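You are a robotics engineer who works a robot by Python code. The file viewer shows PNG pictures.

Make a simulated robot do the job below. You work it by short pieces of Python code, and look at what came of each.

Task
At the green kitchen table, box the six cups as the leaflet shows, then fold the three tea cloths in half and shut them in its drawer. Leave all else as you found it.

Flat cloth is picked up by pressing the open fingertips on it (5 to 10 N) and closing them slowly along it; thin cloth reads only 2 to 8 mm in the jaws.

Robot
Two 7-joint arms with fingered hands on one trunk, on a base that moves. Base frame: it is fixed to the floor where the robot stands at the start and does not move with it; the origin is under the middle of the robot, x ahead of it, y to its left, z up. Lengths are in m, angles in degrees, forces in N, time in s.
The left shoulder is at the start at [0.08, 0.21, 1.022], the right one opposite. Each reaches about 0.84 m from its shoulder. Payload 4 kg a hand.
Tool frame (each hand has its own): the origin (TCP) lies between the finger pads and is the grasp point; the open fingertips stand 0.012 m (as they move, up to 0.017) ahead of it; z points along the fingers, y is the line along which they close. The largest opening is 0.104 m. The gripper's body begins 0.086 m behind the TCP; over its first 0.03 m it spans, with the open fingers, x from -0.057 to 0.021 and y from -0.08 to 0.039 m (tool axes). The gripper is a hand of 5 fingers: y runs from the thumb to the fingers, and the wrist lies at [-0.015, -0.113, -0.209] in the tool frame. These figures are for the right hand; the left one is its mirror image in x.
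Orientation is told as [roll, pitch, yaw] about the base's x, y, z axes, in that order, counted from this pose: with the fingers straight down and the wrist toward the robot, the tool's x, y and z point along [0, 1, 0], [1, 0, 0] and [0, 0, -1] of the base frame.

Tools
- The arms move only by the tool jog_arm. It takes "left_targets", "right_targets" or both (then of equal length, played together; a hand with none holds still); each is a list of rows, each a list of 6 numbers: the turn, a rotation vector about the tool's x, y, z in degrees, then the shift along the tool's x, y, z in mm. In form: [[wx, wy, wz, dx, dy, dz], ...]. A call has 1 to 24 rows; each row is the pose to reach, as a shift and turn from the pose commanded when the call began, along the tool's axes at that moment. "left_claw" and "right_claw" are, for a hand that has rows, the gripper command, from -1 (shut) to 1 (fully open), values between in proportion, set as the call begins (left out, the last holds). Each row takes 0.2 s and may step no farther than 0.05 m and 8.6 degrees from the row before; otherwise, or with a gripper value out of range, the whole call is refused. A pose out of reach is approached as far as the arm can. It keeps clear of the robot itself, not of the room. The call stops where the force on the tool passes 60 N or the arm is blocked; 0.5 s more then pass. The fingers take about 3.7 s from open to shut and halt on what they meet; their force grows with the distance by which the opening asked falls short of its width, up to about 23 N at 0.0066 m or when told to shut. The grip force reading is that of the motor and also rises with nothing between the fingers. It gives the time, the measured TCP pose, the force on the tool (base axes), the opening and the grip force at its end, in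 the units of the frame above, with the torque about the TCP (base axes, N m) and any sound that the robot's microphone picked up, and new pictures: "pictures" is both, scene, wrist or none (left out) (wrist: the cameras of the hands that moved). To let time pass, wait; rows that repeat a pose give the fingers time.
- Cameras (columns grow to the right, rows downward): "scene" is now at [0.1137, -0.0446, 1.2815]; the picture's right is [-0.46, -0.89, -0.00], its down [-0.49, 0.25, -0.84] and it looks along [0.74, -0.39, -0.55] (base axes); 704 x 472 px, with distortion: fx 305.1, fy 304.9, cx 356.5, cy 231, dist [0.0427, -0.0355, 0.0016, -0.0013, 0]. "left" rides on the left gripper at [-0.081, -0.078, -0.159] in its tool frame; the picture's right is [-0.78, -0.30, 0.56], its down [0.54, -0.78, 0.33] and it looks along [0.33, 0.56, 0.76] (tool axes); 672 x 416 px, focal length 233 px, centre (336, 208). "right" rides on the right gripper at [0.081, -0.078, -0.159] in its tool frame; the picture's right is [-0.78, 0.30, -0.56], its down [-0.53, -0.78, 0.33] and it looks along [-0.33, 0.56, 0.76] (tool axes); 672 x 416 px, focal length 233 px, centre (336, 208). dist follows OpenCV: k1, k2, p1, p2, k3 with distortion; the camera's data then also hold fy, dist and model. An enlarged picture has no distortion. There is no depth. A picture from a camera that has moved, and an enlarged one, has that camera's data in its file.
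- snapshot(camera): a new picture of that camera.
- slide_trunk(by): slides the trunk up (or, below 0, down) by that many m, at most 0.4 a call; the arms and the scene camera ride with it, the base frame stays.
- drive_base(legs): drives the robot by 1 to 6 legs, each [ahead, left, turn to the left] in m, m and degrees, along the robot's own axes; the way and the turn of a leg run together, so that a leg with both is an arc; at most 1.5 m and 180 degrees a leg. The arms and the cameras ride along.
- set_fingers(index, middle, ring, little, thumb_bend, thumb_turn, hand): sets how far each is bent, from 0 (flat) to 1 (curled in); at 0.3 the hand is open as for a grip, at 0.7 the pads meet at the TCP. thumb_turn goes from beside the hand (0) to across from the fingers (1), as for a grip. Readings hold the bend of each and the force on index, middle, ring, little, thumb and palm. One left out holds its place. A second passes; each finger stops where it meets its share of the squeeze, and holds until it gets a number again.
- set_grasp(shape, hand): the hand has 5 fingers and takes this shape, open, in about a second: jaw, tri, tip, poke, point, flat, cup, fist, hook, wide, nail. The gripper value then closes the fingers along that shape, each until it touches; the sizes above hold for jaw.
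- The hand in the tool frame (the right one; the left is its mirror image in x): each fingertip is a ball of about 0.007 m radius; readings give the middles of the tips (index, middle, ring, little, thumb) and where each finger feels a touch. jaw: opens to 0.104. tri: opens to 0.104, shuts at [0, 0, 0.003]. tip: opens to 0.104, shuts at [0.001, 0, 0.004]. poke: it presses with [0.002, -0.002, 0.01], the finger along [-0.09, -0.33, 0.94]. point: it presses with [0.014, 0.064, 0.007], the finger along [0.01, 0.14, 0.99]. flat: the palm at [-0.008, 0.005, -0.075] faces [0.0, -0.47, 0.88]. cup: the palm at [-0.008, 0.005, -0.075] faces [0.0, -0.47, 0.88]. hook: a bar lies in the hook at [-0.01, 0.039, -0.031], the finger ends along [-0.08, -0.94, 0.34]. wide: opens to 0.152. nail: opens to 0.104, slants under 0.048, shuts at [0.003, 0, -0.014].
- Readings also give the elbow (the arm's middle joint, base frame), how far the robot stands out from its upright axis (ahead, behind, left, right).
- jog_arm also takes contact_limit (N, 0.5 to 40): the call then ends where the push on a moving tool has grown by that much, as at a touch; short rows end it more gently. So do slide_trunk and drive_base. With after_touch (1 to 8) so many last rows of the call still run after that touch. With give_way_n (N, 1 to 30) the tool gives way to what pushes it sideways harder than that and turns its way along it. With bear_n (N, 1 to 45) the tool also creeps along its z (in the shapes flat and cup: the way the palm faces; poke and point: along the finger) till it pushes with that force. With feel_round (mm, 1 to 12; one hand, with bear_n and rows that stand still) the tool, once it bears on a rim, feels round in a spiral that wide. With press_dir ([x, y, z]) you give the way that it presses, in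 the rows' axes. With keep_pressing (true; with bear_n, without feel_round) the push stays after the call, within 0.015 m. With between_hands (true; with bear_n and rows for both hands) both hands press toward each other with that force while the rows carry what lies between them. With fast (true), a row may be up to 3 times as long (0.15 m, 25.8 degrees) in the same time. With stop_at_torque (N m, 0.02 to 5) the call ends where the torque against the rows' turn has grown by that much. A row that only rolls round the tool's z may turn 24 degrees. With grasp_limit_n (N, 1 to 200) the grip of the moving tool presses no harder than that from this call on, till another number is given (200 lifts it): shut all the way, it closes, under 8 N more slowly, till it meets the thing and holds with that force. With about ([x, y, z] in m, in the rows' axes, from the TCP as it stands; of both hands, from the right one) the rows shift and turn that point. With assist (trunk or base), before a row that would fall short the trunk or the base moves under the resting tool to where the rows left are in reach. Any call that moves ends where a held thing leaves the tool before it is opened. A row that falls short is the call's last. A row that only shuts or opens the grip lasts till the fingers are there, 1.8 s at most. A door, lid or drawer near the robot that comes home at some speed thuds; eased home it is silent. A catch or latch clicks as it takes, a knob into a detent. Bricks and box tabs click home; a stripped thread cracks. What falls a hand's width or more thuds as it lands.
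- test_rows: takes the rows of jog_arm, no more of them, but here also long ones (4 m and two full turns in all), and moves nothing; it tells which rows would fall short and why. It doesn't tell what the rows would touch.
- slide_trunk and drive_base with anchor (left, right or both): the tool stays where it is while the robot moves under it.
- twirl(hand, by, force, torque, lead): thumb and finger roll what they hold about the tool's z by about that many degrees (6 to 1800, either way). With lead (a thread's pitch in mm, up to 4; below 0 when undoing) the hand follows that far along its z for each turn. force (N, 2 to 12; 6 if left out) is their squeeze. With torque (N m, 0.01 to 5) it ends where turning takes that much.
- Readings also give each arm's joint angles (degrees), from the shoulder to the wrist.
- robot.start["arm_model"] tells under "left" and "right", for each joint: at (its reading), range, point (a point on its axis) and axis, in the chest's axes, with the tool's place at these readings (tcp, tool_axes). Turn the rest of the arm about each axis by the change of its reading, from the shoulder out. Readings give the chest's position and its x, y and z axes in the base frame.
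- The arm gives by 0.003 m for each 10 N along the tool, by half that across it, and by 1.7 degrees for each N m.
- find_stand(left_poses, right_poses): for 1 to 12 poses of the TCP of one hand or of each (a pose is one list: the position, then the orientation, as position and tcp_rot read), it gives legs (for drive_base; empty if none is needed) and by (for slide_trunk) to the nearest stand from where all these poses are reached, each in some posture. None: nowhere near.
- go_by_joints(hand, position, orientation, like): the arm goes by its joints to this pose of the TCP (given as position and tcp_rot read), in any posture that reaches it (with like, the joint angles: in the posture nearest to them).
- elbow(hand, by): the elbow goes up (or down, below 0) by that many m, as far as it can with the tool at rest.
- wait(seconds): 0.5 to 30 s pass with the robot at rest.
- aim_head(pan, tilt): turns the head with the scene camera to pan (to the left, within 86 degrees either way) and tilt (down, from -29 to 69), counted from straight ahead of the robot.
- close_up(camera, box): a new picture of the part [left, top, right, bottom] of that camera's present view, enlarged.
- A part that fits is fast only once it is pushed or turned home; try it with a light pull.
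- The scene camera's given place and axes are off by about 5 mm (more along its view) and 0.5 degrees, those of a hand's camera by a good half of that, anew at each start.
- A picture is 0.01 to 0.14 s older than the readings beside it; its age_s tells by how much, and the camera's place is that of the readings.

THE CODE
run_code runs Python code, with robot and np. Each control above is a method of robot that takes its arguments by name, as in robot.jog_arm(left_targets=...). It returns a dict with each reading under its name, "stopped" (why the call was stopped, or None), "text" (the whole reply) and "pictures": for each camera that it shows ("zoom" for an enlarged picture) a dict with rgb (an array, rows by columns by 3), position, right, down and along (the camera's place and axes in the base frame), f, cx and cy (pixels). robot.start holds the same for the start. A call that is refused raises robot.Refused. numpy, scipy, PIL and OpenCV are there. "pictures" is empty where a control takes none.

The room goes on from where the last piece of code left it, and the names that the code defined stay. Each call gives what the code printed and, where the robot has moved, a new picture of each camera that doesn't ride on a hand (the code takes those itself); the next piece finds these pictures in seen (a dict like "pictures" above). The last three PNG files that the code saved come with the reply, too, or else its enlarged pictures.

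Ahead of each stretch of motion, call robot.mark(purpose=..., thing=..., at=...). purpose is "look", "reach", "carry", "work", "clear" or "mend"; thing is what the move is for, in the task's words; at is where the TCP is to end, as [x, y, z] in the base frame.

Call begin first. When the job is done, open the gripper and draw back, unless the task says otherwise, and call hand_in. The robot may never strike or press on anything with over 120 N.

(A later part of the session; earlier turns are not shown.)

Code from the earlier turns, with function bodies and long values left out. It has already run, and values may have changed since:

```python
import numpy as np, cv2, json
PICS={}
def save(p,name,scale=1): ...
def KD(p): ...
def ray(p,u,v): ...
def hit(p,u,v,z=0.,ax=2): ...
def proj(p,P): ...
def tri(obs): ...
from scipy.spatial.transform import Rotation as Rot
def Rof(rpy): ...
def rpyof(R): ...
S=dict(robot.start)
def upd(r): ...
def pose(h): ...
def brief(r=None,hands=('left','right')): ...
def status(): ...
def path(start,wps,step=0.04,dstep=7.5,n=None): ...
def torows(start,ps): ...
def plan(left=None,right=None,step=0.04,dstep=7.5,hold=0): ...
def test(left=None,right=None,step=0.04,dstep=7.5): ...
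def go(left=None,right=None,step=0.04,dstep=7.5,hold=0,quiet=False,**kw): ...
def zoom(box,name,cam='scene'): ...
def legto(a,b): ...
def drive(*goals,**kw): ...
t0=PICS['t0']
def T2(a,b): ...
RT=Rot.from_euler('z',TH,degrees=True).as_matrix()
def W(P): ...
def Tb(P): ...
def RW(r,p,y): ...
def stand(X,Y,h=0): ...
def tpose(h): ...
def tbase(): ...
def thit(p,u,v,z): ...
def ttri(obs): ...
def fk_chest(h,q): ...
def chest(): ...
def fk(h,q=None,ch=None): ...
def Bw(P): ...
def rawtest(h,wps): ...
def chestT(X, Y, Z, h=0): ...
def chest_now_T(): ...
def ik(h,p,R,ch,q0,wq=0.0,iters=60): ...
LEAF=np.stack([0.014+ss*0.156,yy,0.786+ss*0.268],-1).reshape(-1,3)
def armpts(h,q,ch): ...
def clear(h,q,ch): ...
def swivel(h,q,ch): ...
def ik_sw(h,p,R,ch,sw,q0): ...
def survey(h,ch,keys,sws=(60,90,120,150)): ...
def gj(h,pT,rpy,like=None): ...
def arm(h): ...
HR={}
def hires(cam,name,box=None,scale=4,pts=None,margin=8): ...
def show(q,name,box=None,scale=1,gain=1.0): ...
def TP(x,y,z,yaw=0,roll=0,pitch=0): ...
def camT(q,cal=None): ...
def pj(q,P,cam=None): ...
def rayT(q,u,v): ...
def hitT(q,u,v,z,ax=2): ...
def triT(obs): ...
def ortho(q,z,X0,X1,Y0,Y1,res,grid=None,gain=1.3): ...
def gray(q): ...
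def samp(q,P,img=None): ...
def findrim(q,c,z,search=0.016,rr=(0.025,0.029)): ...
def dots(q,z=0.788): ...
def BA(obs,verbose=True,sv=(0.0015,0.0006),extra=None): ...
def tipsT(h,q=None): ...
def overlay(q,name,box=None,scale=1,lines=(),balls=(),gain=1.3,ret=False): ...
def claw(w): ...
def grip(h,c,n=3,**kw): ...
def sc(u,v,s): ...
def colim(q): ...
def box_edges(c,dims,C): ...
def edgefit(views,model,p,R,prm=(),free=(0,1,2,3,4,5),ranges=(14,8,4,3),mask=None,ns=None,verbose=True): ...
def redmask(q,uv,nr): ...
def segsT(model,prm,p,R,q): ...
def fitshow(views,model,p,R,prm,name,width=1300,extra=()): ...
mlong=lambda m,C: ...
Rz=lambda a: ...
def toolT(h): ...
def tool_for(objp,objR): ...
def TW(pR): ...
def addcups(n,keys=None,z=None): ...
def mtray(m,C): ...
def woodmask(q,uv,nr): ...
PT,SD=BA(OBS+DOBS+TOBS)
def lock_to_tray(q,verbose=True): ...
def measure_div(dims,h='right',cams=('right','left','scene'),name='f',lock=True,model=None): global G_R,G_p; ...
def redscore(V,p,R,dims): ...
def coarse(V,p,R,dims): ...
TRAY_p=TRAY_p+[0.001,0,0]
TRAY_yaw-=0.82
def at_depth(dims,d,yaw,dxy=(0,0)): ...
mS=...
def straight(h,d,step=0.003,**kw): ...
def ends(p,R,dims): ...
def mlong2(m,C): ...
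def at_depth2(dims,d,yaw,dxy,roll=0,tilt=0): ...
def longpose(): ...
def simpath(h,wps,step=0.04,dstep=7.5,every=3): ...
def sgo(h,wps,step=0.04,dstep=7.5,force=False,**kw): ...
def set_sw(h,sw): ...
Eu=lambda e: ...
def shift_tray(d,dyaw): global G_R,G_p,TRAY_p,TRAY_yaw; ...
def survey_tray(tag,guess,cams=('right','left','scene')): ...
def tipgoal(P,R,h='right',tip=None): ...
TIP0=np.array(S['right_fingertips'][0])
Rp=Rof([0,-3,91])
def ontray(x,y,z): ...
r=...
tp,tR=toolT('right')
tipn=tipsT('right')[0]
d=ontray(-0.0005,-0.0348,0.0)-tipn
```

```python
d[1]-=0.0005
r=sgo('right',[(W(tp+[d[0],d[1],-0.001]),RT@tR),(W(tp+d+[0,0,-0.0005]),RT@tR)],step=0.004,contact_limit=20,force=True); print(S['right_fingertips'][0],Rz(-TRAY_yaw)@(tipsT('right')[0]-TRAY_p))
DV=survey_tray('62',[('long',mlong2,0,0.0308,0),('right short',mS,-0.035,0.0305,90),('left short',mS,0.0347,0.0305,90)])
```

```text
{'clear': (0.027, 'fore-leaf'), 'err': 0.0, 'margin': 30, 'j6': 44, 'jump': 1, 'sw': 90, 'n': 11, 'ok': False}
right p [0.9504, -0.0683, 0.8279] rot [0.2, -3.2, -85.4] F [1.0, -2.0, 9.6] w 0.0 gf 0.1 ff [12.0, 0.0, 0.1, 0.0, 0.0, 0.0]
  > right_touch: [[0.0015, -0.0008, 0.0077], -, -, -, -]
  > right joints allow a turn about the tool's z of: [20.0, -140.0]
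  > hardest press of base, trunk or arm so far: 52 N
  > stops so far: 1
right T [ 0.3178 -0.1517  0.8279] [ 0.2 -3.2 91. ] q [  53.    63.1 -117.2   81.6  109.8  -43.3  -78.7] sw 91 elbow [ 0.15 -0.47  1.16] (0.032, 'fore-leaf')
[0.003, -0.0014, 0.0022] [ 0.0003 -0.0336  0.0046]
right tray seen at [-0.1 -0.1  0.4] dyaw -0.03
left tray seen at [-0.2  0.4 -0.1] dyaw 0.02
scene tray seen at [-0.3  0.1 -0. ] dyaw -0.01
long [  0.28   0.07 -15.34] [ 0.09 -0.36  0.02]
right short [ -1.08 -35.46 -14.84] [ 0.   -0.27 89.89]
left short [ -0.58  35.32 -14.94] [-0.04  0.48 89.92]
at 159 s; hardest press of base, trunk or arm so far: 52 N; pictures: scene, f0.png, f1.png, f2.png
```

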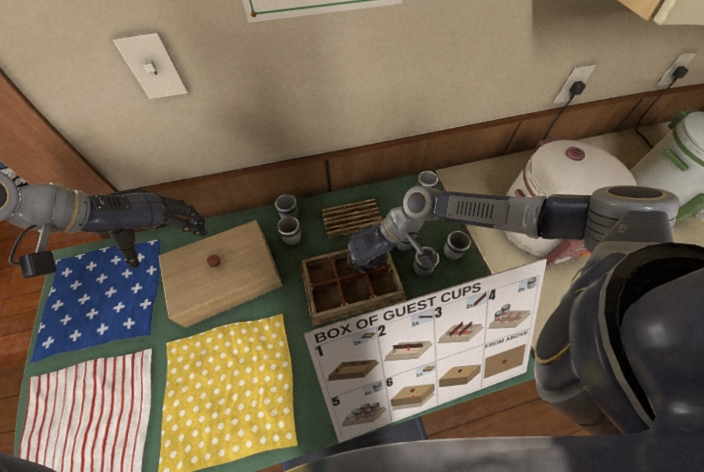

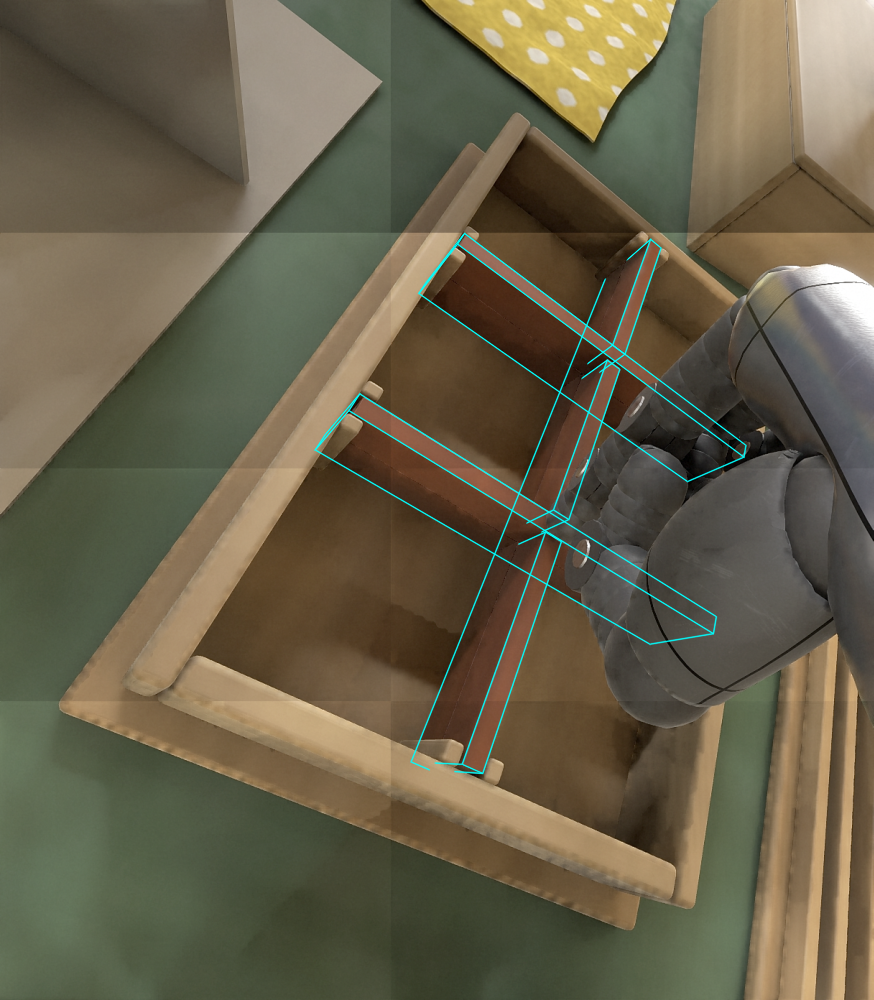

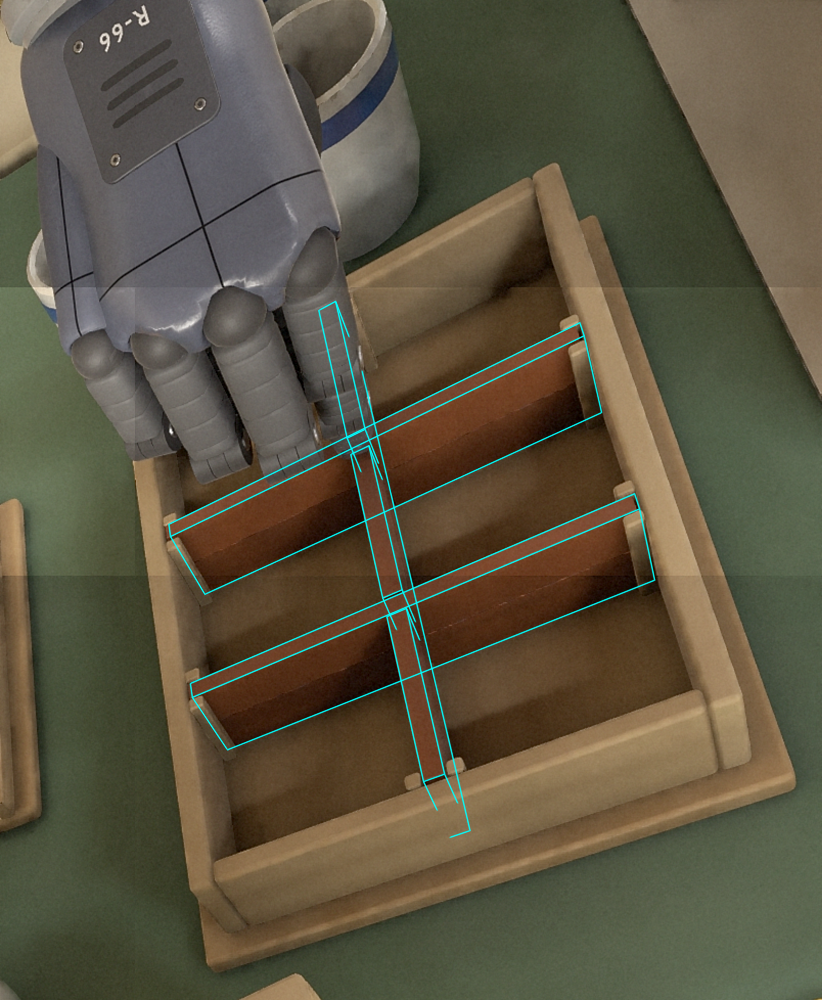

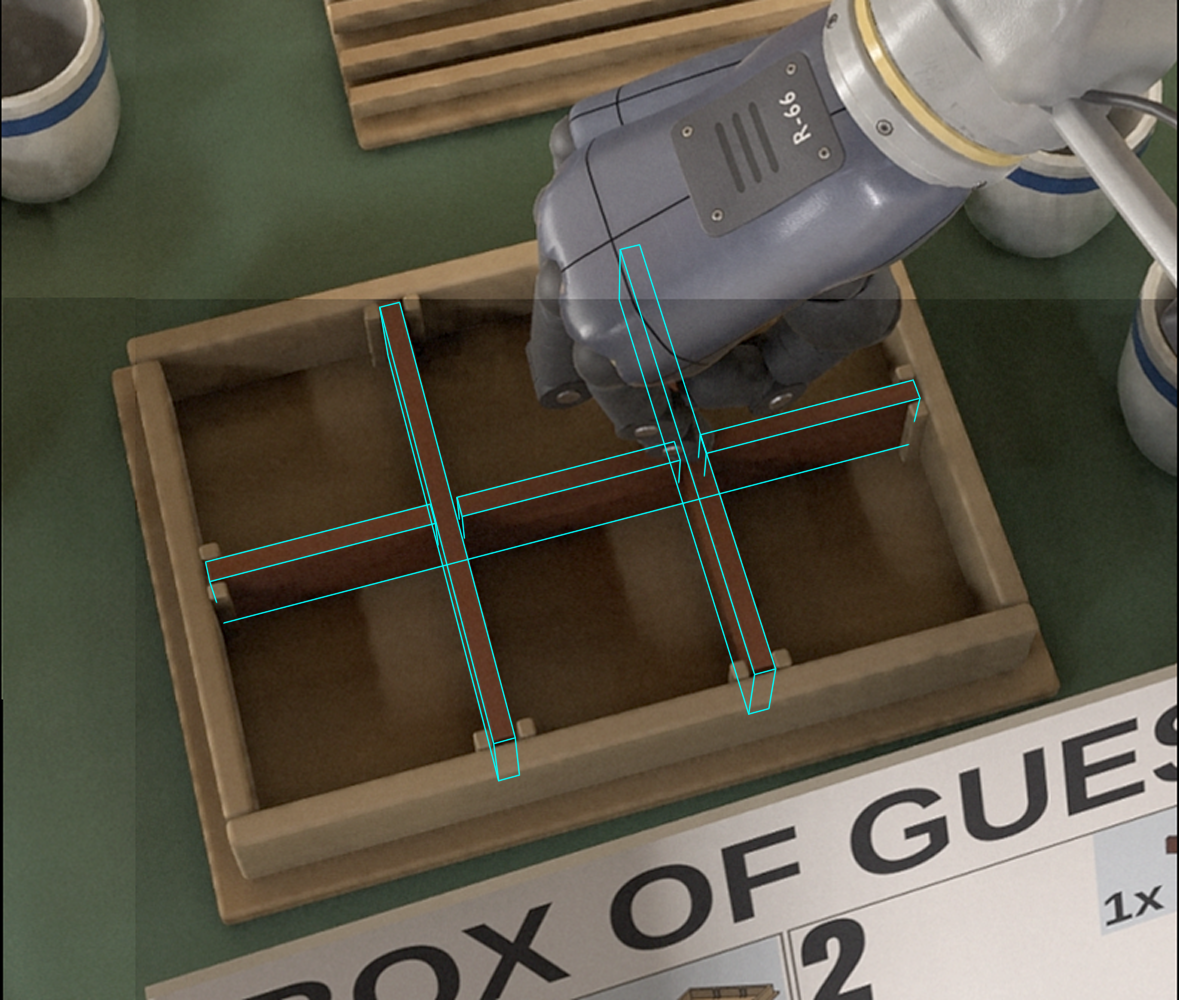

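```python
print('groove',triT([(HR['scene3'],*sc(542,46,.8)),(HR['right3'],*sc(878,397,.8)),(HR['right5'],*sc(897,358,.7))]))
print('groove low',triT([(HR['right3'],*sc(838,462,.8)),(HR['right5'],*sc(812,462,.7))]))
print('table back',hitT(HR['right5'],*sc(800,486,.7),0.782))
print('rail top',hitT(HR['right5'],*sc(800,205,.7),0.63,0))
mbox=lambda m,C:box_edges([0,0,0],m,C)
V=[HR[n] for n in('scene3','left3','right3','scene4','left4','right4')]
LID_p,LID_R,LID_d=edgefit(V,mbox,[0.413,0.185,0.821],Rz(10.5),[0.165,0.236,0.078],free=(0,1,2,5),ranges=(20,12,6,4,3),mask=woodmask)
fitshow([V[0],V[1]],mbox,LID_p,LID_R,LID_d,'f',width=900)
q=HR['right6']; c=PT['cupB']; a=np.linspace(0,2*np.pi,60)
def circ(c,r_,z): return np.stack([c[0]+r_*np.cos(a),c[1]+r_*np.sin(a),np.full_like(a,z)],1)
overlay(q,'f2',[150,180,760,760],1.6,lines=[circ(c,0.0285,0.847),circ(c,0.028,0.835),circ(c,0.027,0.81),circ(c,0.022,0.782)])
```

```text
groove (array([ 0.6285, -0.1319,  0.9049]), array([0.0019, 0.002 , 0.0022]))
groove low (array([ 0.62  , -0.1336,  0.8001]), array([0.004, 0.004]))
table back [ 0.6165 -0.1349  0.782 ]
rail top [ 0.63   -0.0558  0.9377]
fit p [0.4105 0.1824 0.8207] rpy [ 0.    0.   10.41] prm [0.1661 0.236  0.0765] n 2221 med 0.23
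at 159 s; hardest press of base, trunk or arm so far: 52 N; pictures: f0.png, f1.png, f2.png
```

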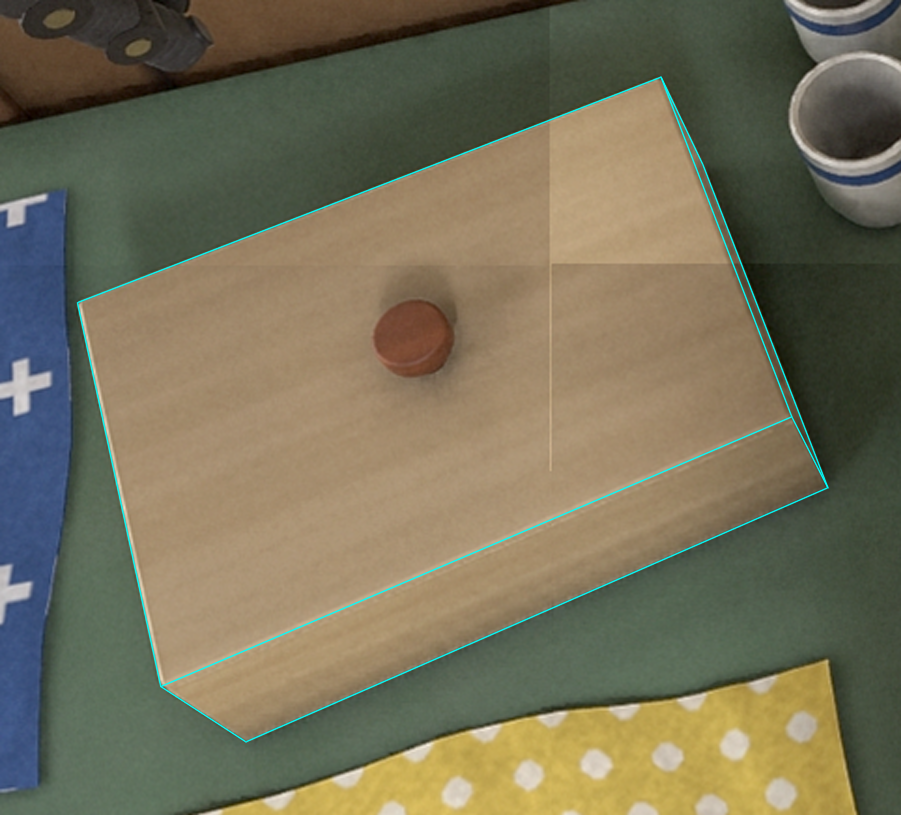

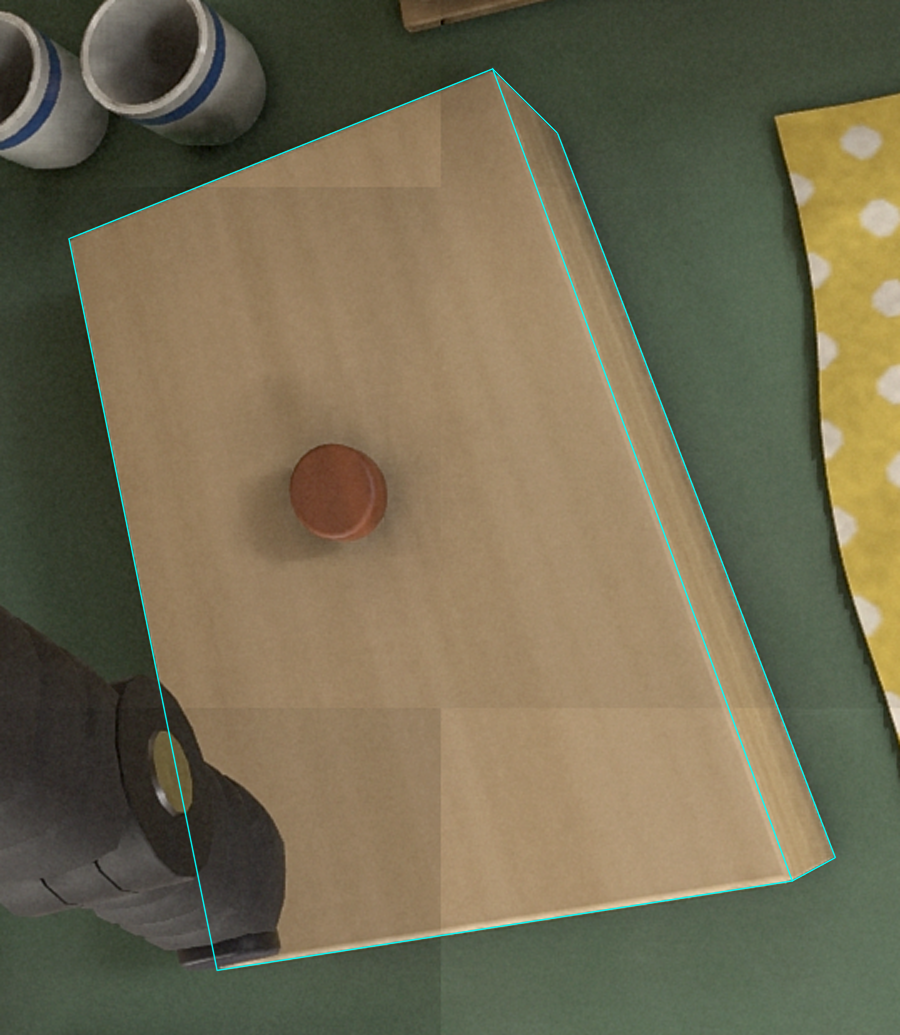

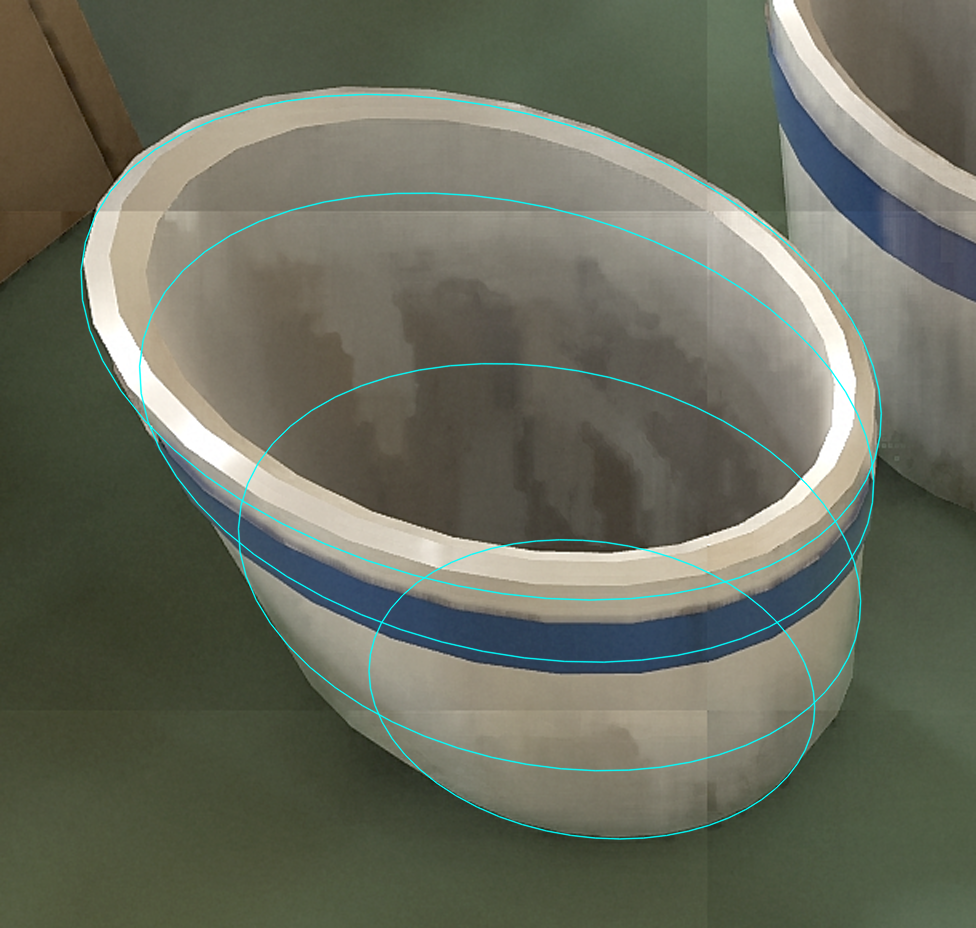

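```python
robot.mark(purpose="reach",thing="first cup",at=list(W([0.3846,-0.2856,0.846])))
tp,tR=toolT('right'); cD=PT['cupD']
r=sgo('right',[(W(tp+[0,0,0.04]),RT@tR),TP(0.345,-0.21,0.915,112),TP(cD[0],cD[1],0.905,135)],step=0.035)
r=upd(robot.set_grasp(shape='tri',hand='right'))
print(simpath('right',[TP(cD[0],cD[1],0.846,135)],every=1))
def cupshot(h,c,tag,z=0.8485,search=0.008):
    P=[(c[0]+x,c[1]+y,zz) for x in(-.04,.04) for y in(-.04,.04) for zz in(z-0.03,z+0.01)]
    q=hires(h,h+tag,pts=P,scale=4); c0,s_,ri,e=findrim(q,c,z,search,(0.0235,0.0275)); print(h,'cup at',c0,'d',((c0-c)*1000).round(1),'sc %.2f ri %.4f e %.5f'%(s_,ri,e)); return c0,q
c0,q=cupshot('right',cD,'63'); show(q,'a',gain=1.3)
```

```text
{'clear': (0.049, 'cam-leaf'), 'err': 0.0, 'margin': 25, 'j6': 44, 'jump': 9, 'sw': 98, 'n': 8, 'ok': True}
right p [0.8742, 0.062, 0.9012] rot [0.2, 0.0, -41.3] F [-0.5, -0.3, -0.4] w 0.0 gf 0.1 ff [0.0, 0.0, 0.1, 0.0, 0.1, 0.0]
  > right joints allow a turn about the tool's z of: [90.0, -60.0]
  > hardest press of base, trunk or arm so far: 52 N
  > stops so far: 1
right T [ 0.3858 -0.2865  0.9012] [  0.2   0.  135.1] q [  39.8   75.4 -106.    51.6  118.9  -89.9 -127.1] sw 98 elbow [ 0.21 -0.44  1.22] (0.076, 'wrist-wall')
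0 [ 0.385 -0.286  0.874] [  0.   0. 135.] [  38.   72. -107.   47.  118.  -88. -130.] e0.000 sw98 (0.076, 'wrist-wall')
1 [ 0.385 -0.286  0.846] [  0.   0. 135.] [  36.   69. -107.   42.  117.  -87. -133.] e0.000 sw99 (0.077, 'wrist-wall')
{'clear': (0.076, 'wrist-wall'), 'err': 0.0, 'margin': 27, 'j6': 87, 'jump': 5, 'sw': 99, 'n': 2, 'ok': True}
right cup at [ 0.3844 -0.2857  0.8485] d [-0.2 -0.1 -0. ] sc 0.50 ri 0.0242 e 0.00006
at 162 s; hardest press of base, trunk or arm so far: 52 N; pictures: scene, a.png
```

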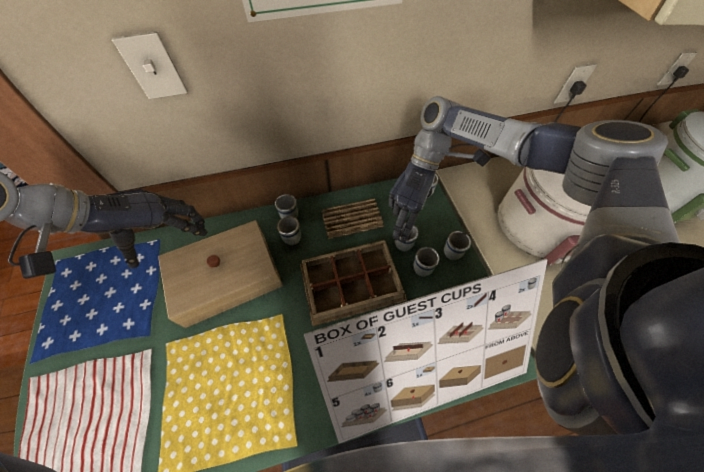

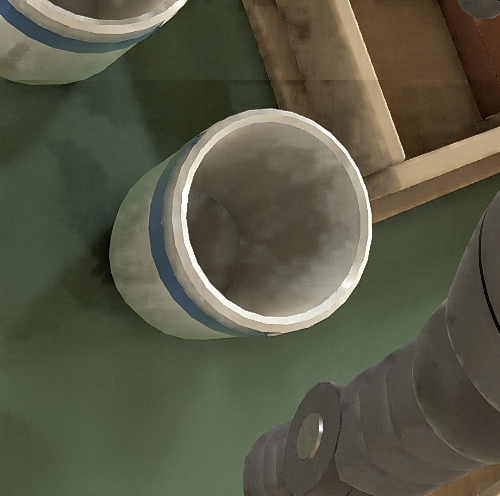

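```python
r=sgo('right',[TP(cD[0],cD[1],0.87,135),TP(cD[0],cD[1],0.843,135)],step=0.015,right_claw=claw(0.072)); print(S['right_fingertips'])
r=grip('right',-1,3,grasp_limit_n=12); print(S['right_fingertips'],tipsT('right')[[0,1,4]])
```

```text
{'clear': (0.076, 'wrist-wall'), 'err': 0.0, 'margin': 26, 'j6': 87, 'jump': 3, 'sw': 99, 'n': 4, 'ok': True}
right p [0.8755, 0.0621, 0.8428] rot [0.3, 0.1, -41.4] F [0.7, 0.1, -0.6] w 0.0706 gf 0.0 ff [0.1, 0.0, 0.0, 0.1, 0.0, 0.0]
  > right joints allow a turn about the tool's z of: [90.0, -60.0]
  > hardest press of base, trunk or arm so far: 52 N
  > stops so far: 1
right T [ 0.3845 -0.2865  0.8428] [  0.3   0.1 135. ] q [  35.9   69.  -107.6   42.6  117.1  -86.6 -132.7] sw 99 elbow [ 0.21 -0.42  1.19] (0.077, 'wrist-wall')
[[0.0074, 0.0428, 0.0036], [-0.009, 0.0448, 0.0041], [-0.0258, -0.0075, -0.0569], [-0.0364, -0.0076, -0.0621], [0.001, -0.0439, 0.0028]]
right p [0.8753, 0.062, 0.8433] rot [0.3, 0.1, -41.4] F [0.4, 0.2, -0.2] w 0.0454 gf 11.9 ff [5.6, 5.9, 0.0, 0.1, 11.8, 0.0]
  > left_mean force: [-1.04, -0.36, -0.85]
  > right_mean force: [0.66, 0.19, -0.35]
  > right_touch: [[0.0069, 0.0249, 0.0037], [-0.008, 0.0258, 0.0042], -, -, [-0.001, -0.0279, 0.0036]]
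  > right joints allow a turn about the tool's z of: [90.0, -60.0]
  > hardest press of base, trunk or arm so far: 52 N
  > stops so far: 1
[[0.0092, 0.03, 0.0038], [-0.0086, 0.0295, 0.0033], [-0.0257, -0.0071, -0.0628], [-0.0358, -0.0075, -0.0682], [0.0002, -0.032, 0.0035]] [[ 0.3569 -0.2718  0.8395]
 [ 0.3699 -0.2595  0.8399]
 [ 0.4071 -0.3092  0.8399]]
at 166 s; hardest press of base, trunk or arm so far: 52 N; pictures: scene
```

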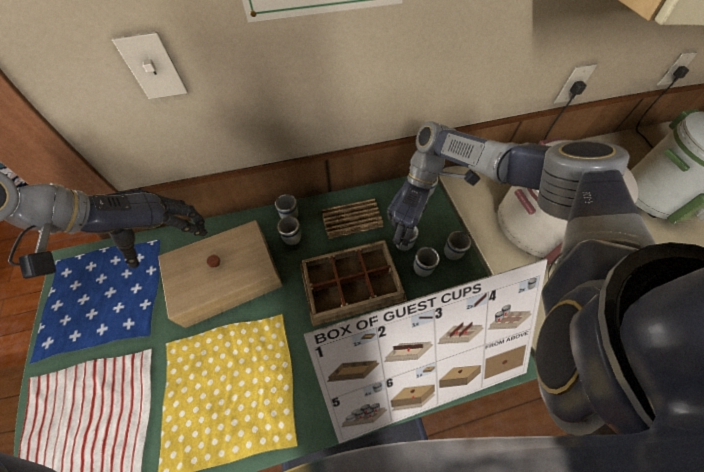

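```python
def cell(row,col): return ontray(0.035*row,0.070*col,0)
tp,tR=toolT('right'); CG=tR.T@(np.array([0.3844,-0.2857,0.8485])-tp)+np.array([0,-0.0005,0]); CGR=tR.T.copy()
def cup_goal(c,zrim,R): return TW((np.array([c[0],c[1],zrim])-R@CG,R))
c1=cell(1,-1); R135=Rof([0,0,135]); print(c1)
robot.mark(purpose="carry",thing="first cup",at=list(W([c1[0],c1[1],0.851])))
r=sgo('right',[(W(tp+[0,0,0.035]),RT@tR),cup_goal((0.378,-0.265),0.912,R135),cup_goal(c1+[0.004,-0.012,0],0.912,R135),cup_goal(c1,0.897,R135)],step=0.025)
def cupcheck(h,tag,name='a'):
    tp,tR=toolT(h); c=tp+tR@CG; Rc=tR@CGR
    P=[(c[0]+x,c[1]+y,zz) for x in(-.05,.05) for y in(-.05,.05) for zz in(0.81,c[2]+0.01)]
    o='left' if h=='right' else 'right'; V=[hires(h,h+tag,pts=P,scale=4),hires(o,o+tag,pts=P,scale=5),hires('scene','scene'+tag,pts=P,scale=6)]
    c0,s_,ri,e=findrim(V[0],c,c[2],0.005,(0.0235,0.0275)); print('rim at',c0,'d',((c0-c)*1000).round(1),'sc %.2f ri %.4f e %.5f'%(s_,ri,e))
    L=[c0+np.stack([r_*np.cos(a),r_*np.sin(a),np.full_like(a,dz)],1)@Rc.T for r_,dz in((0.028,0),(0.027,-0.0385),(0.022,-0.066))]
    ims=[overlay(q,None,None,620/q['rgb'].shape[0],L,ret=True) for q in V]; ims=[im[:618] for im in ims]; show(np.hstack(ims),name)
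    return c0
c0=cupcheck('right','64')
```

```text
[ 0.3498 -0.1892  0.8211]
{'clear': (0.076, 'wrist-wall'), 'err': 0.0, 'margin': 27, 'j6': 79, 'jump': 5, 'sw': 95, 'n': 7, 'ok': True}
right p [0.917, -0.033, 0.8917] rot [0.0, 0.0, -41.4] F [0.6, -0.1, -0.8] w 0.0451 gf 12.4 ff [5.6, 6.0, 0.1, 0.0, 11.4, 0.0]
  > right_touch: [[0.0074, 0.0253, 0.0041], [-0.0079, 0.0263, 0.0039], -, -, [-0.0007, -0.0269, 0.0034]]
  > right joints allow a turn about the tool's z of: [70.0, -90.0]
  > hardest press of base, trunk or arm so far: 52 N
  > stops so far: 1
right T [ 0.3489 -0.189   0.8917] [  0.   0. 135.] q [  37.1   73.5 -107.3   66.8  117.7  -78.9 -112.2] sw 95 elbow [ 0.22 -0.43  1.21] (0.11, 'upper-leaf')
rim at [ 0.3492 -0.1891  0.8969] d [ 0.2 -0.4  0. ] sc 0.31 ri 0.0239 e 0.00015
at 167 s; hardest press of base, trunk or arm so far: 52 N; pictures: scene, a.png
```

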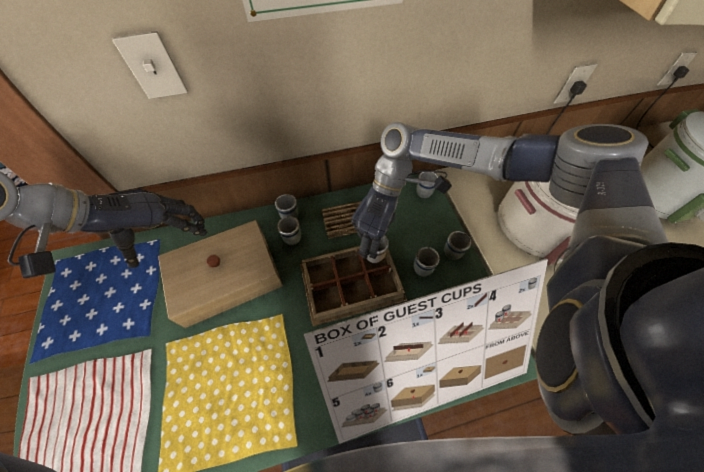

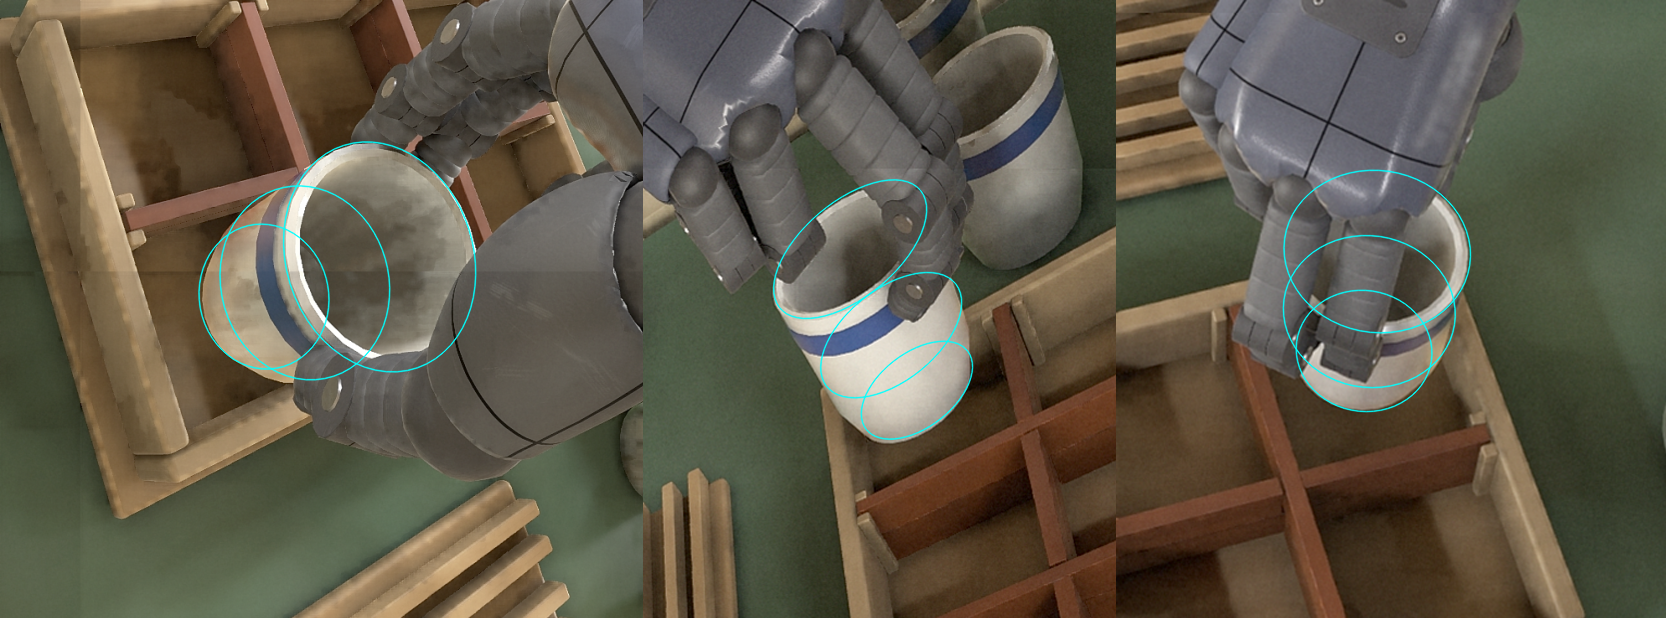

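```python
def put_cup(h,c,R,w=0.068):
    r=sgo(h,[cup_goal(c,0.8548,R)],step=0.008,contact_limit=5)
    tp,tR=toolT(h); zr=(tp+tR@CG)[2]; print('rim z',zr)
    if zr>0.8595: raise RuntimeError('cup not down')
    robot.mark(purpose="clear",thing="cup",at=list(W(tp+[0,0,0.05])))
    r=grip(h,claw(w),1)
put_cup('right',c1,R135)
cE=PT['cupE']; tp,tR=toolT('right')
robot.mark(purpose="reach",thing="second cup",at=list(W([cE[0],cE[1],0.843])))
r=sgo('right',[(W(tp+[0,0,0.038]),RT@tR),TP(0.33,-0.235,0.9,135),TP(cE[0],cE[1],0.89,135),TP(cE[0],cE[1],0.872,135)],step=0.03,right_claw=claw(0.072))
c0,q=cupshot('right',cE,'65'); show(q,'a',gain=1.3); print(simpath('right',[TP(cE[0],cE[1],0.843,135)],every=0))
```

```text
{'clear': (0.088, 'upper-leaf'), 'err': 0.0, 'margin': 36, 'j6': 77, 'jump': 1, 'sw': 95, 'n': 6, 'ok': True}
right p [0.9158, -0.033, 0.8508] rot [-0.2, 0.0, -41.5] F [0.2, 0.7, 3.0] w 0.0456 gf 12.1 ff [6.8, 6.0, 0.0, 0.0, 12.1, 0.0]
  > right_touch: [[0.0061, 0.0246, 0.004], [-0.008, 0.0252, 0.0037], -, -, [-0.001, -0.0274, 0.0032]]
  > right joints allow a turn about the tool's z of: [70.0, -80.0]
  > hardest press of base, trunk or arm so far: 52 N
  > stops so far: 1
right T [ 0.3501 -0.1891  0.8508] [ -0.2   0.  134.9] q [  34.9   68.8 -108.6   60.5  116.1  -76.9 -116.5] sw 95 elbow [ 0.22 -0.42  1.19] (0.089, 'upper-leaf')
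rim z 0.8560039936201838
right p [0.916, -0.0326, 0.8494] rot [-0.1, 0.0, -41.4] F [0.2, 0.1, 0.5] w 0.0679 gf 0.0 ff [0.1, 0.0, 0.0, 0.0, 0.0, 0.0]
  > left_mean force: [-0.55, -0.01, 0.15]
  > right_mean force: [0.21, 0.26, 1.45]
  > right joints allow a turn about the tool's z of: [70.0, -80.0]
  > hardest press of base, trunk or arm so far: 52 N
  > stops so far: 1
{'clear': (0.086, 'fore-leaf'), 'err': 0.0, 'margin': 32, 'j6': 78, 'jump': 4, 'sw': 99, 'n': 7, 'ok': True}
right p [0.9561, 0.0888, 0.8709] rot [-0.2, -0.1, -41.4] F [-1.0, 0.1, -1.0] w 0.0708 gf 0.1 ff [0.0, 0.1, 0.0, 0.0, 0.1, 0.0]
  > right joints allow a turn about the tool's z of: [90.0, -80.0]
  > hardest press of base, trunk or arm so far: 52 N
  > stops so far: 1
right T [ 0.3023 -0.3082  0.8709] [ -0.2  -0.1 135. ] q [  55.6   73.6 -113.2   70.6  114.6  -82.  -125.2] sw 99 elbow [ 0.14 -0.49  1.21] (0.085, 'fore-leaf')
right cup at [ 0.3022 -0.3076  0.8485] d [0. 0. 0.] sc 0.48 ri 0.0243 e 0.00007
{'clear': (0.07, 'fore-leaf'), 'err': 0.0, 'margin': 33, 'j6': 81, 'jump': 0, 'sw': 100, 'n': 1, 'ok': True}
at 173 s; hardest press of base, trunk or arm so far: 52 N; pictures: scene, a.png
```

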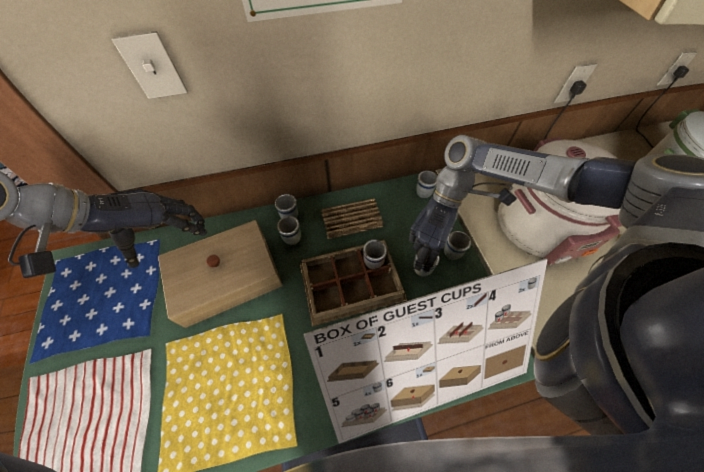

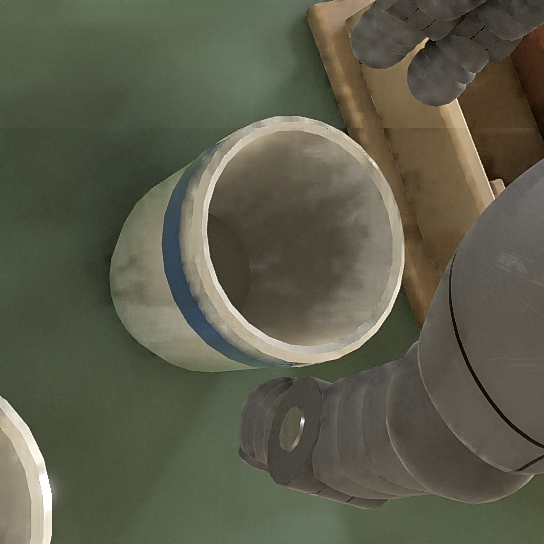

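```python
def take_cup(h,c,R,z=0.843):
    global CG,CGR
    r=sgo(h,[TW((np.array([c[0],c[1],z]),R))],step=0.012)
    if np.linalg.norm(S[h+'_contact_force'])>4: raise RuntimeError('touch')
    r=grip(h,-1,3,grasp_limit_n=12); print(S[h+'_fingertips'])
    if not 0.038<S[h+'_gripper_width']<0.06: raise RuntimeError('bad grip')
    tp,tR=toolT(h); CG=tR.T@(np.array([c[0],c[1],0.8485])-tp); CG[0]=0; CG[1]=-0.0012; CGR=tR.T.copy()
take_cup('right',cE,R135)
c2=cell(-1,-1); tp,tR=toolT('right')
robot.mark(purpose="carry",thing="second cup",at=list(W([c2[0],c2[1],0.851])))
r=sgo('right',[(W(tp+[0,0,0.035]),RT@tR),cup_goal((0.295,-0.28),0.912,R135),cup_goal(c2+[0,-0.014,0],0.912,R135),cup_goal(c2,0.897,R135)],step=0.025)
c0=cupcheck('right','66')
```

```text
{'clear': (0.07, 'fore-leaf'), 'err': 0.0, 'margin': 33, 'j6': 81, 'jump': 1, 'sw': 100, 'n': 3, 'ok': True}
right p [0.9564, 0.0882, 0.8431] rot [-0.1, -0.1, -41.4] F [-0.2, -0.1, 0.0] w 0.0708 gf 0.0 ff [0.0, 0.1, 0.1, 0.0, 0.1, 0.0]
  > right joints allow a turn about the tool's z of: [90.0, -80.0]
  > hardest press of base, trunk or arm so far: 52 N
  > stops so far: 1
right T [ 0.3021 -0.3076  0.8431] [ -0.1  -0.1 135. ] q [  54.3   70.  -113.9   66.6  112.6  -80.8 -127.3] sw 99 elbow [ 0.15 -0.48  1.2 ] (0.068, 'fore-leaf')
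right p [0.9564, 0.088, 0.8434] rot [-0.1, 0.0, -41.4] F [-0.4, -0.3, -0.1] w 0.0466 gf 11.5 ff [5.4, 6.3, 0.0, 0.1, 11.9, 0.1]
  > left_mean force: [-0.67, 1.04, 0.03]
  > right_mean force: [-0.21, -0.22, -0.18]
  > right_touch: [[0.0065, 0.0257, 0.0044], [-0.0075, 0.0255, 0.0049], -, -, [0.0, -0.027, 0.0035]]
  > right joints allow a turn about the tool's z of: [90.0, -80.0]
  > hardest press of base, trunk or arm so far: 52 N
  > stops so far: 1
[[0.0086, 0.0303, 0.0038], [-0.009, 0.0298, 0.0037], [-0.0252, -0.0072, -0.062], [-0.0356, -0.0067, -0.0683], [-0.0001, -0.0319, 0.0024]]
{'clear': (0.082, 'cam-leaf'), 'err': 0.0, 'margin': 32, 'j6': 73, 'jump': 5, 'sw': 94, 'n': 7, 'ok': True}
right p [0.986, -0.0296, 0.8917] rot [0.0, 0.0, -41.4] F [-1.1, -0.6, -1.6] w 0.0463 gf 11.5 ff [5.5, 6.0, 0.1, 0.0, 11.7, 0.0]
  > right_touch: [[0.0068, 0.0263, 0.0048], [-0.0078, 0.0255, 0.0048], -, -, [-0.0003, -0.0268, 0.0028]]
  > right joints allow a turn about the tool's z of: [70.0, -120.0]
  > hardest press of base, trunk or arm so far: 52 N
  > stops so far: 1
right T [ 0.2799 -0.1881  0.8917] [  0.   0. 135.] q [  46.9   73.5 -112.1   84.7  113.3  -72.6 -105. ] sw 95 elbow [ 0.18 -0.47  1.21] (0.082, 'cam-leaf')
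rim at [ 0.2803 -0.1887  0.8968] d [-0.4  0.3  0. ] sc 0.31 ri 0.0242 e 0.00014
at 178 s; hardest press of base, trunk or arm so far: 52 N; pictures: scene, a.png
```

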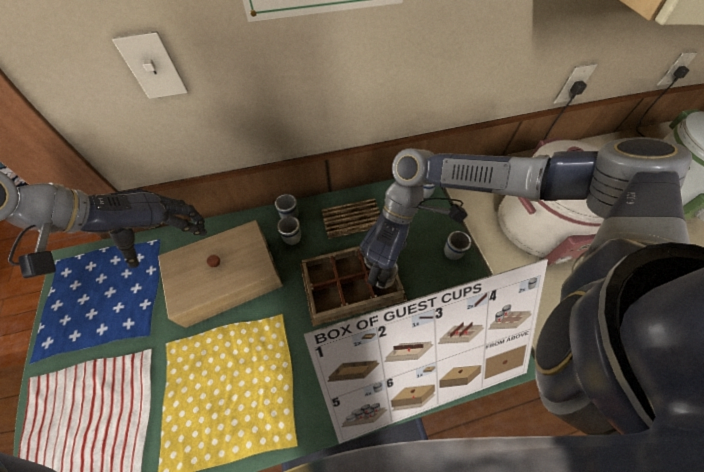

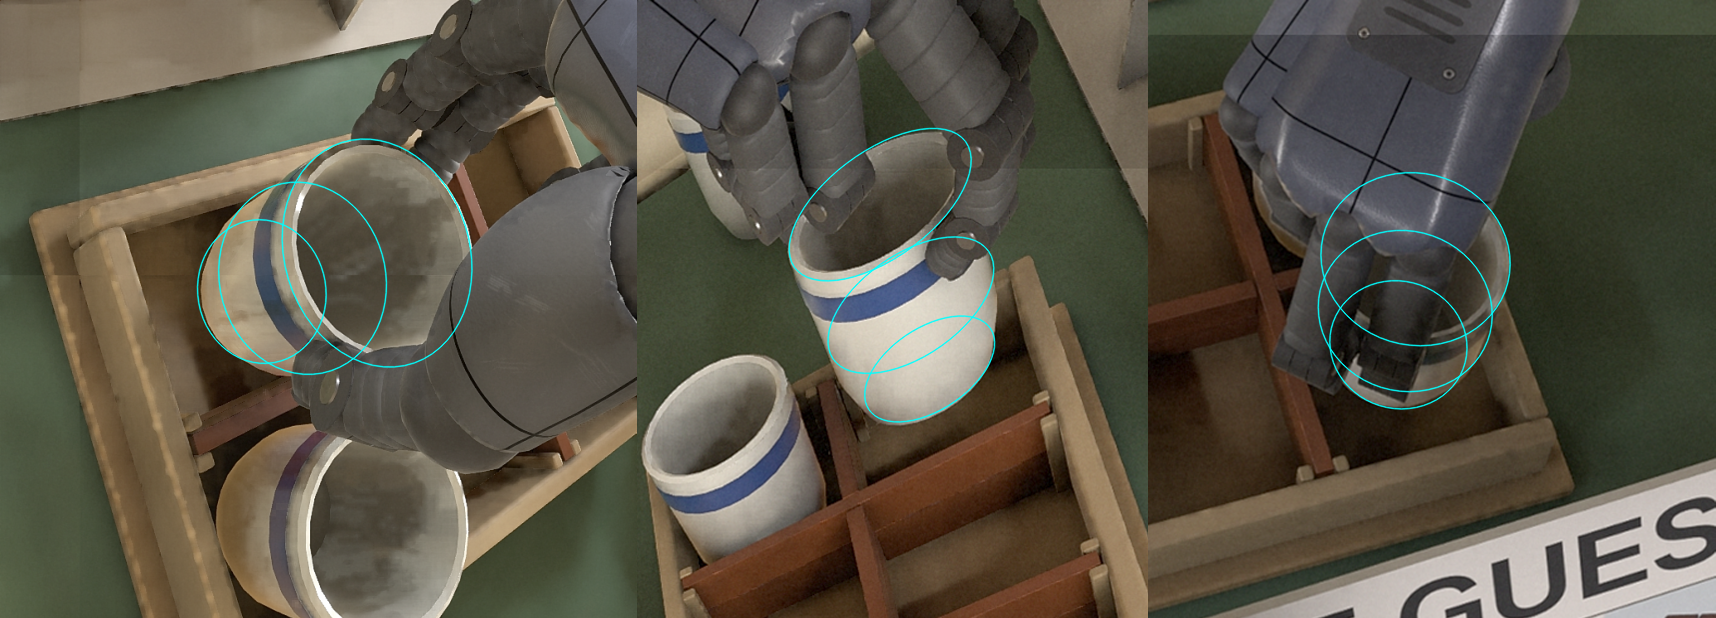

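```python
print('cooker knob',ttri([(PICS['t3'],1062/2,369/2),(t0,1238/2,338/2)]),'left handle',ttri([(PICS['t3'],982/2,446/2),(t0,1132/2,396/2)]))
put_cup('right',c2,R135)
cF=PT['cupF']; tp,tR=toolT('right')
robot.mark(purpose="reach",thing="third cup",at=list(W([cF[0],cF[1],0.843])))
wps=[(W(tp+[0,0,0.038]),RT@tR),TP(0.29,-0.24,0.9,135),TP(cF[0],cF[1]+0.01,0.89,135),TP(cF[0],cF[1],0.872,135)]
print(simpath('right',wps+[TP(cF[0],cF[1],0.843,135)],every=2))
```

```text
cooker knob (array([ 0.3995, -0.6759,  1.0078]), array([0.0008, 0.0008])) left handle (array([ 0.3415, -0.5361,  0.9498]), array([0.0064, 0.0064]))
{'clear': (0.074, 'fore-leaf'), 'err': 0.0, 'margin': 32, 'j6': 70, 'jump': 1, 'sw': 95, 'n': 6, 'ok': True}
right p [0.9874, -0.0289, 0.8509] rot [-0.1, 0.0, -41.4] F [-1.1, -0.9, 1.6] w 0.0463 gf 11.5 ff [5.5, 5.9, 0.0, 0.0, 12.0, 0.1]
  > right_touch: [[0.006, 0.0261, 0.0049], [-0.0083, 0.0247, 0.0044], -, -, [-0.0003, -0.0264, 0.0037]]
  > right joints allow a turn about the tool's z of: [60.0, -110.0]
  > hardest press of base, trunk or arm so far: 52 N
  > stops so far: 1
right T [ 0.2784 -0.1888  0.8509] [ -0.1   0.  135. ] q [  45.7   68.9 -114.8   79.5  111.2  -70.1 -108.8] sw 95 elbow [ 0.18 -0.46  1.19] (0.075, 'fore-leaf')
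rim z 0.8560002338676429
right p [0.9875, -0.0287, 0.8497] rot [-0.1, 0.0, -41.4] F [-0.9, -1.1, 0.2] w 0.0682 gf 0.0 ff [0.1, 0.0, 0.0, 0.1, 0.0, 0.1]
  > left_mean force: [-0.89, -0.56, 0.21]
  > right_mean force: [-1.03, -1.2, 0.82]
  > right joints allow a turn about the tool's z of: [60.0, -110.0]
  > hardest press of base, trunk or arm so far: 52 N
  > stops so far: 1
1 [ 0.286 -0.224  0.896] [ -0.  -0. 135.] [  51.   75. -112.   82.  115.  -76. -110.] e0.000 sw96 (0.09, 'cam-leaf')
3 [ 0.303 -0.296  0.896] [  0.   0. 135.] [  55.   76. -112.   74.  116.  -83. -122.] e0.000 sw99 (0.101, 'fore-leaf')
5 [ 0.319 -0.369  0.892] [  0.   0. 135.] [  56.   76. -112.   61.  117.  -89. -134.] e0.000 sw102 (0.106, 'fore-leaf')
7 [ 0.325 -0.403  0.843] [  0.   0. 135.] [  53.   71. -113.   47.  115.  -90. -145.] e0.000 sw104 (0.083, 'fore-leaf')
{'clear': (0.081, 'cam-leaf'), 'err': 0.0, 'margin': 24, 'j6': 72, 'jump': 8, 'sw': 104, 'n': 8, 'ok': True}
at 181 s; hardest press of base, trunk or arm so far: 52 N; pictures: scene
```

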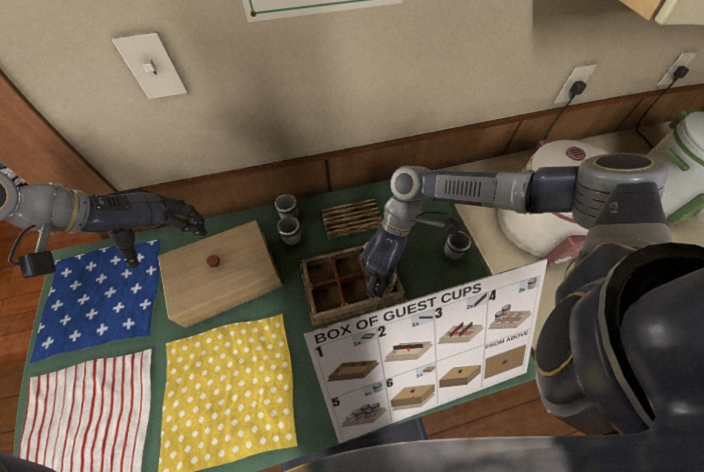

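```python
_aa=np.linspace(0,2*np.pi,48,endpoint=False)
COOK=np.concatenate([np.stack([0.40+r_*np.cos(_aa),-0.676+r_*np.sin(_aa),np.full_like(_aa,z)],1) for r_,z in((0.14,0.85),(0.14,0.9),(0.155,0.95),(0.13,0.975),(0.09,0.99),(0.02,1.015))])
CAB=np.array([[x,y,z] for x in np.linspace(0.34,0.63,10) for y in(-0.545,-0.6,-0.66) for z in(1.325,1.38,1.44)])
def clear(h,q,ch):
    best=(9,'')
    for c,r_,n in armpts(h,q,ch):
        for nm,PTS in(('leaf',LEAF),('cook',COOK),('cab',CAB)):
            d=np.linalg.norm(PTS-c,axis=1).min()-r_
            if d<best[0]: best=(round(float(d),3),n+'-'+nm)
        d=0.622-c[0]-r_
        if d<best[0]: best=(round(float(d),3),n+'-wall')
    return best
for yw in(105,115,125,135):
    wps=[(W(tp+[0,0,0.038]),RT@tR),TP(0.29,-0.24,0.9,132),TP(cF[0],cF[1]+0.01,0.89,yw),TP(cF[0],cF[1],0.872,yw)]
    print(yw,simpath('right',wps+[TP(cF[0],cF[1],0.843,yw)],every=0))
```

```text
105 {'clear': (0.029, 'wrist-cook'), 'err': 0.0, 'margin': 34, 'j6': 72, 'jump': 7, 'sw': 99, 'n': 8, 'ok': True}
115 {'clear': (0.033, 'wrist-cook'), 'err': 0.0, 'margin': 30, 'j6': 72, 'jump': 7, 'sw': 101, 'n': 8, 'ok': True}
125 {'clear': (0.038, 'cam-cook'), 'err': 0.0, 'margin': 27, 'j6': 72, 'jump': 8, 'sw': 102, 'n': 8, 'ok': True}
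135 {'clear': (0.029, 'cam-cook'), 'err': 0.0, 'margin': 24, 'j6': 72, 'jump': 8, 'sw': 104, 'n': 8, 'ok': True}
at 181 s; hardest press of base, trunk or arm so far: 52 N; pictures: none, as the robot has not moved
```

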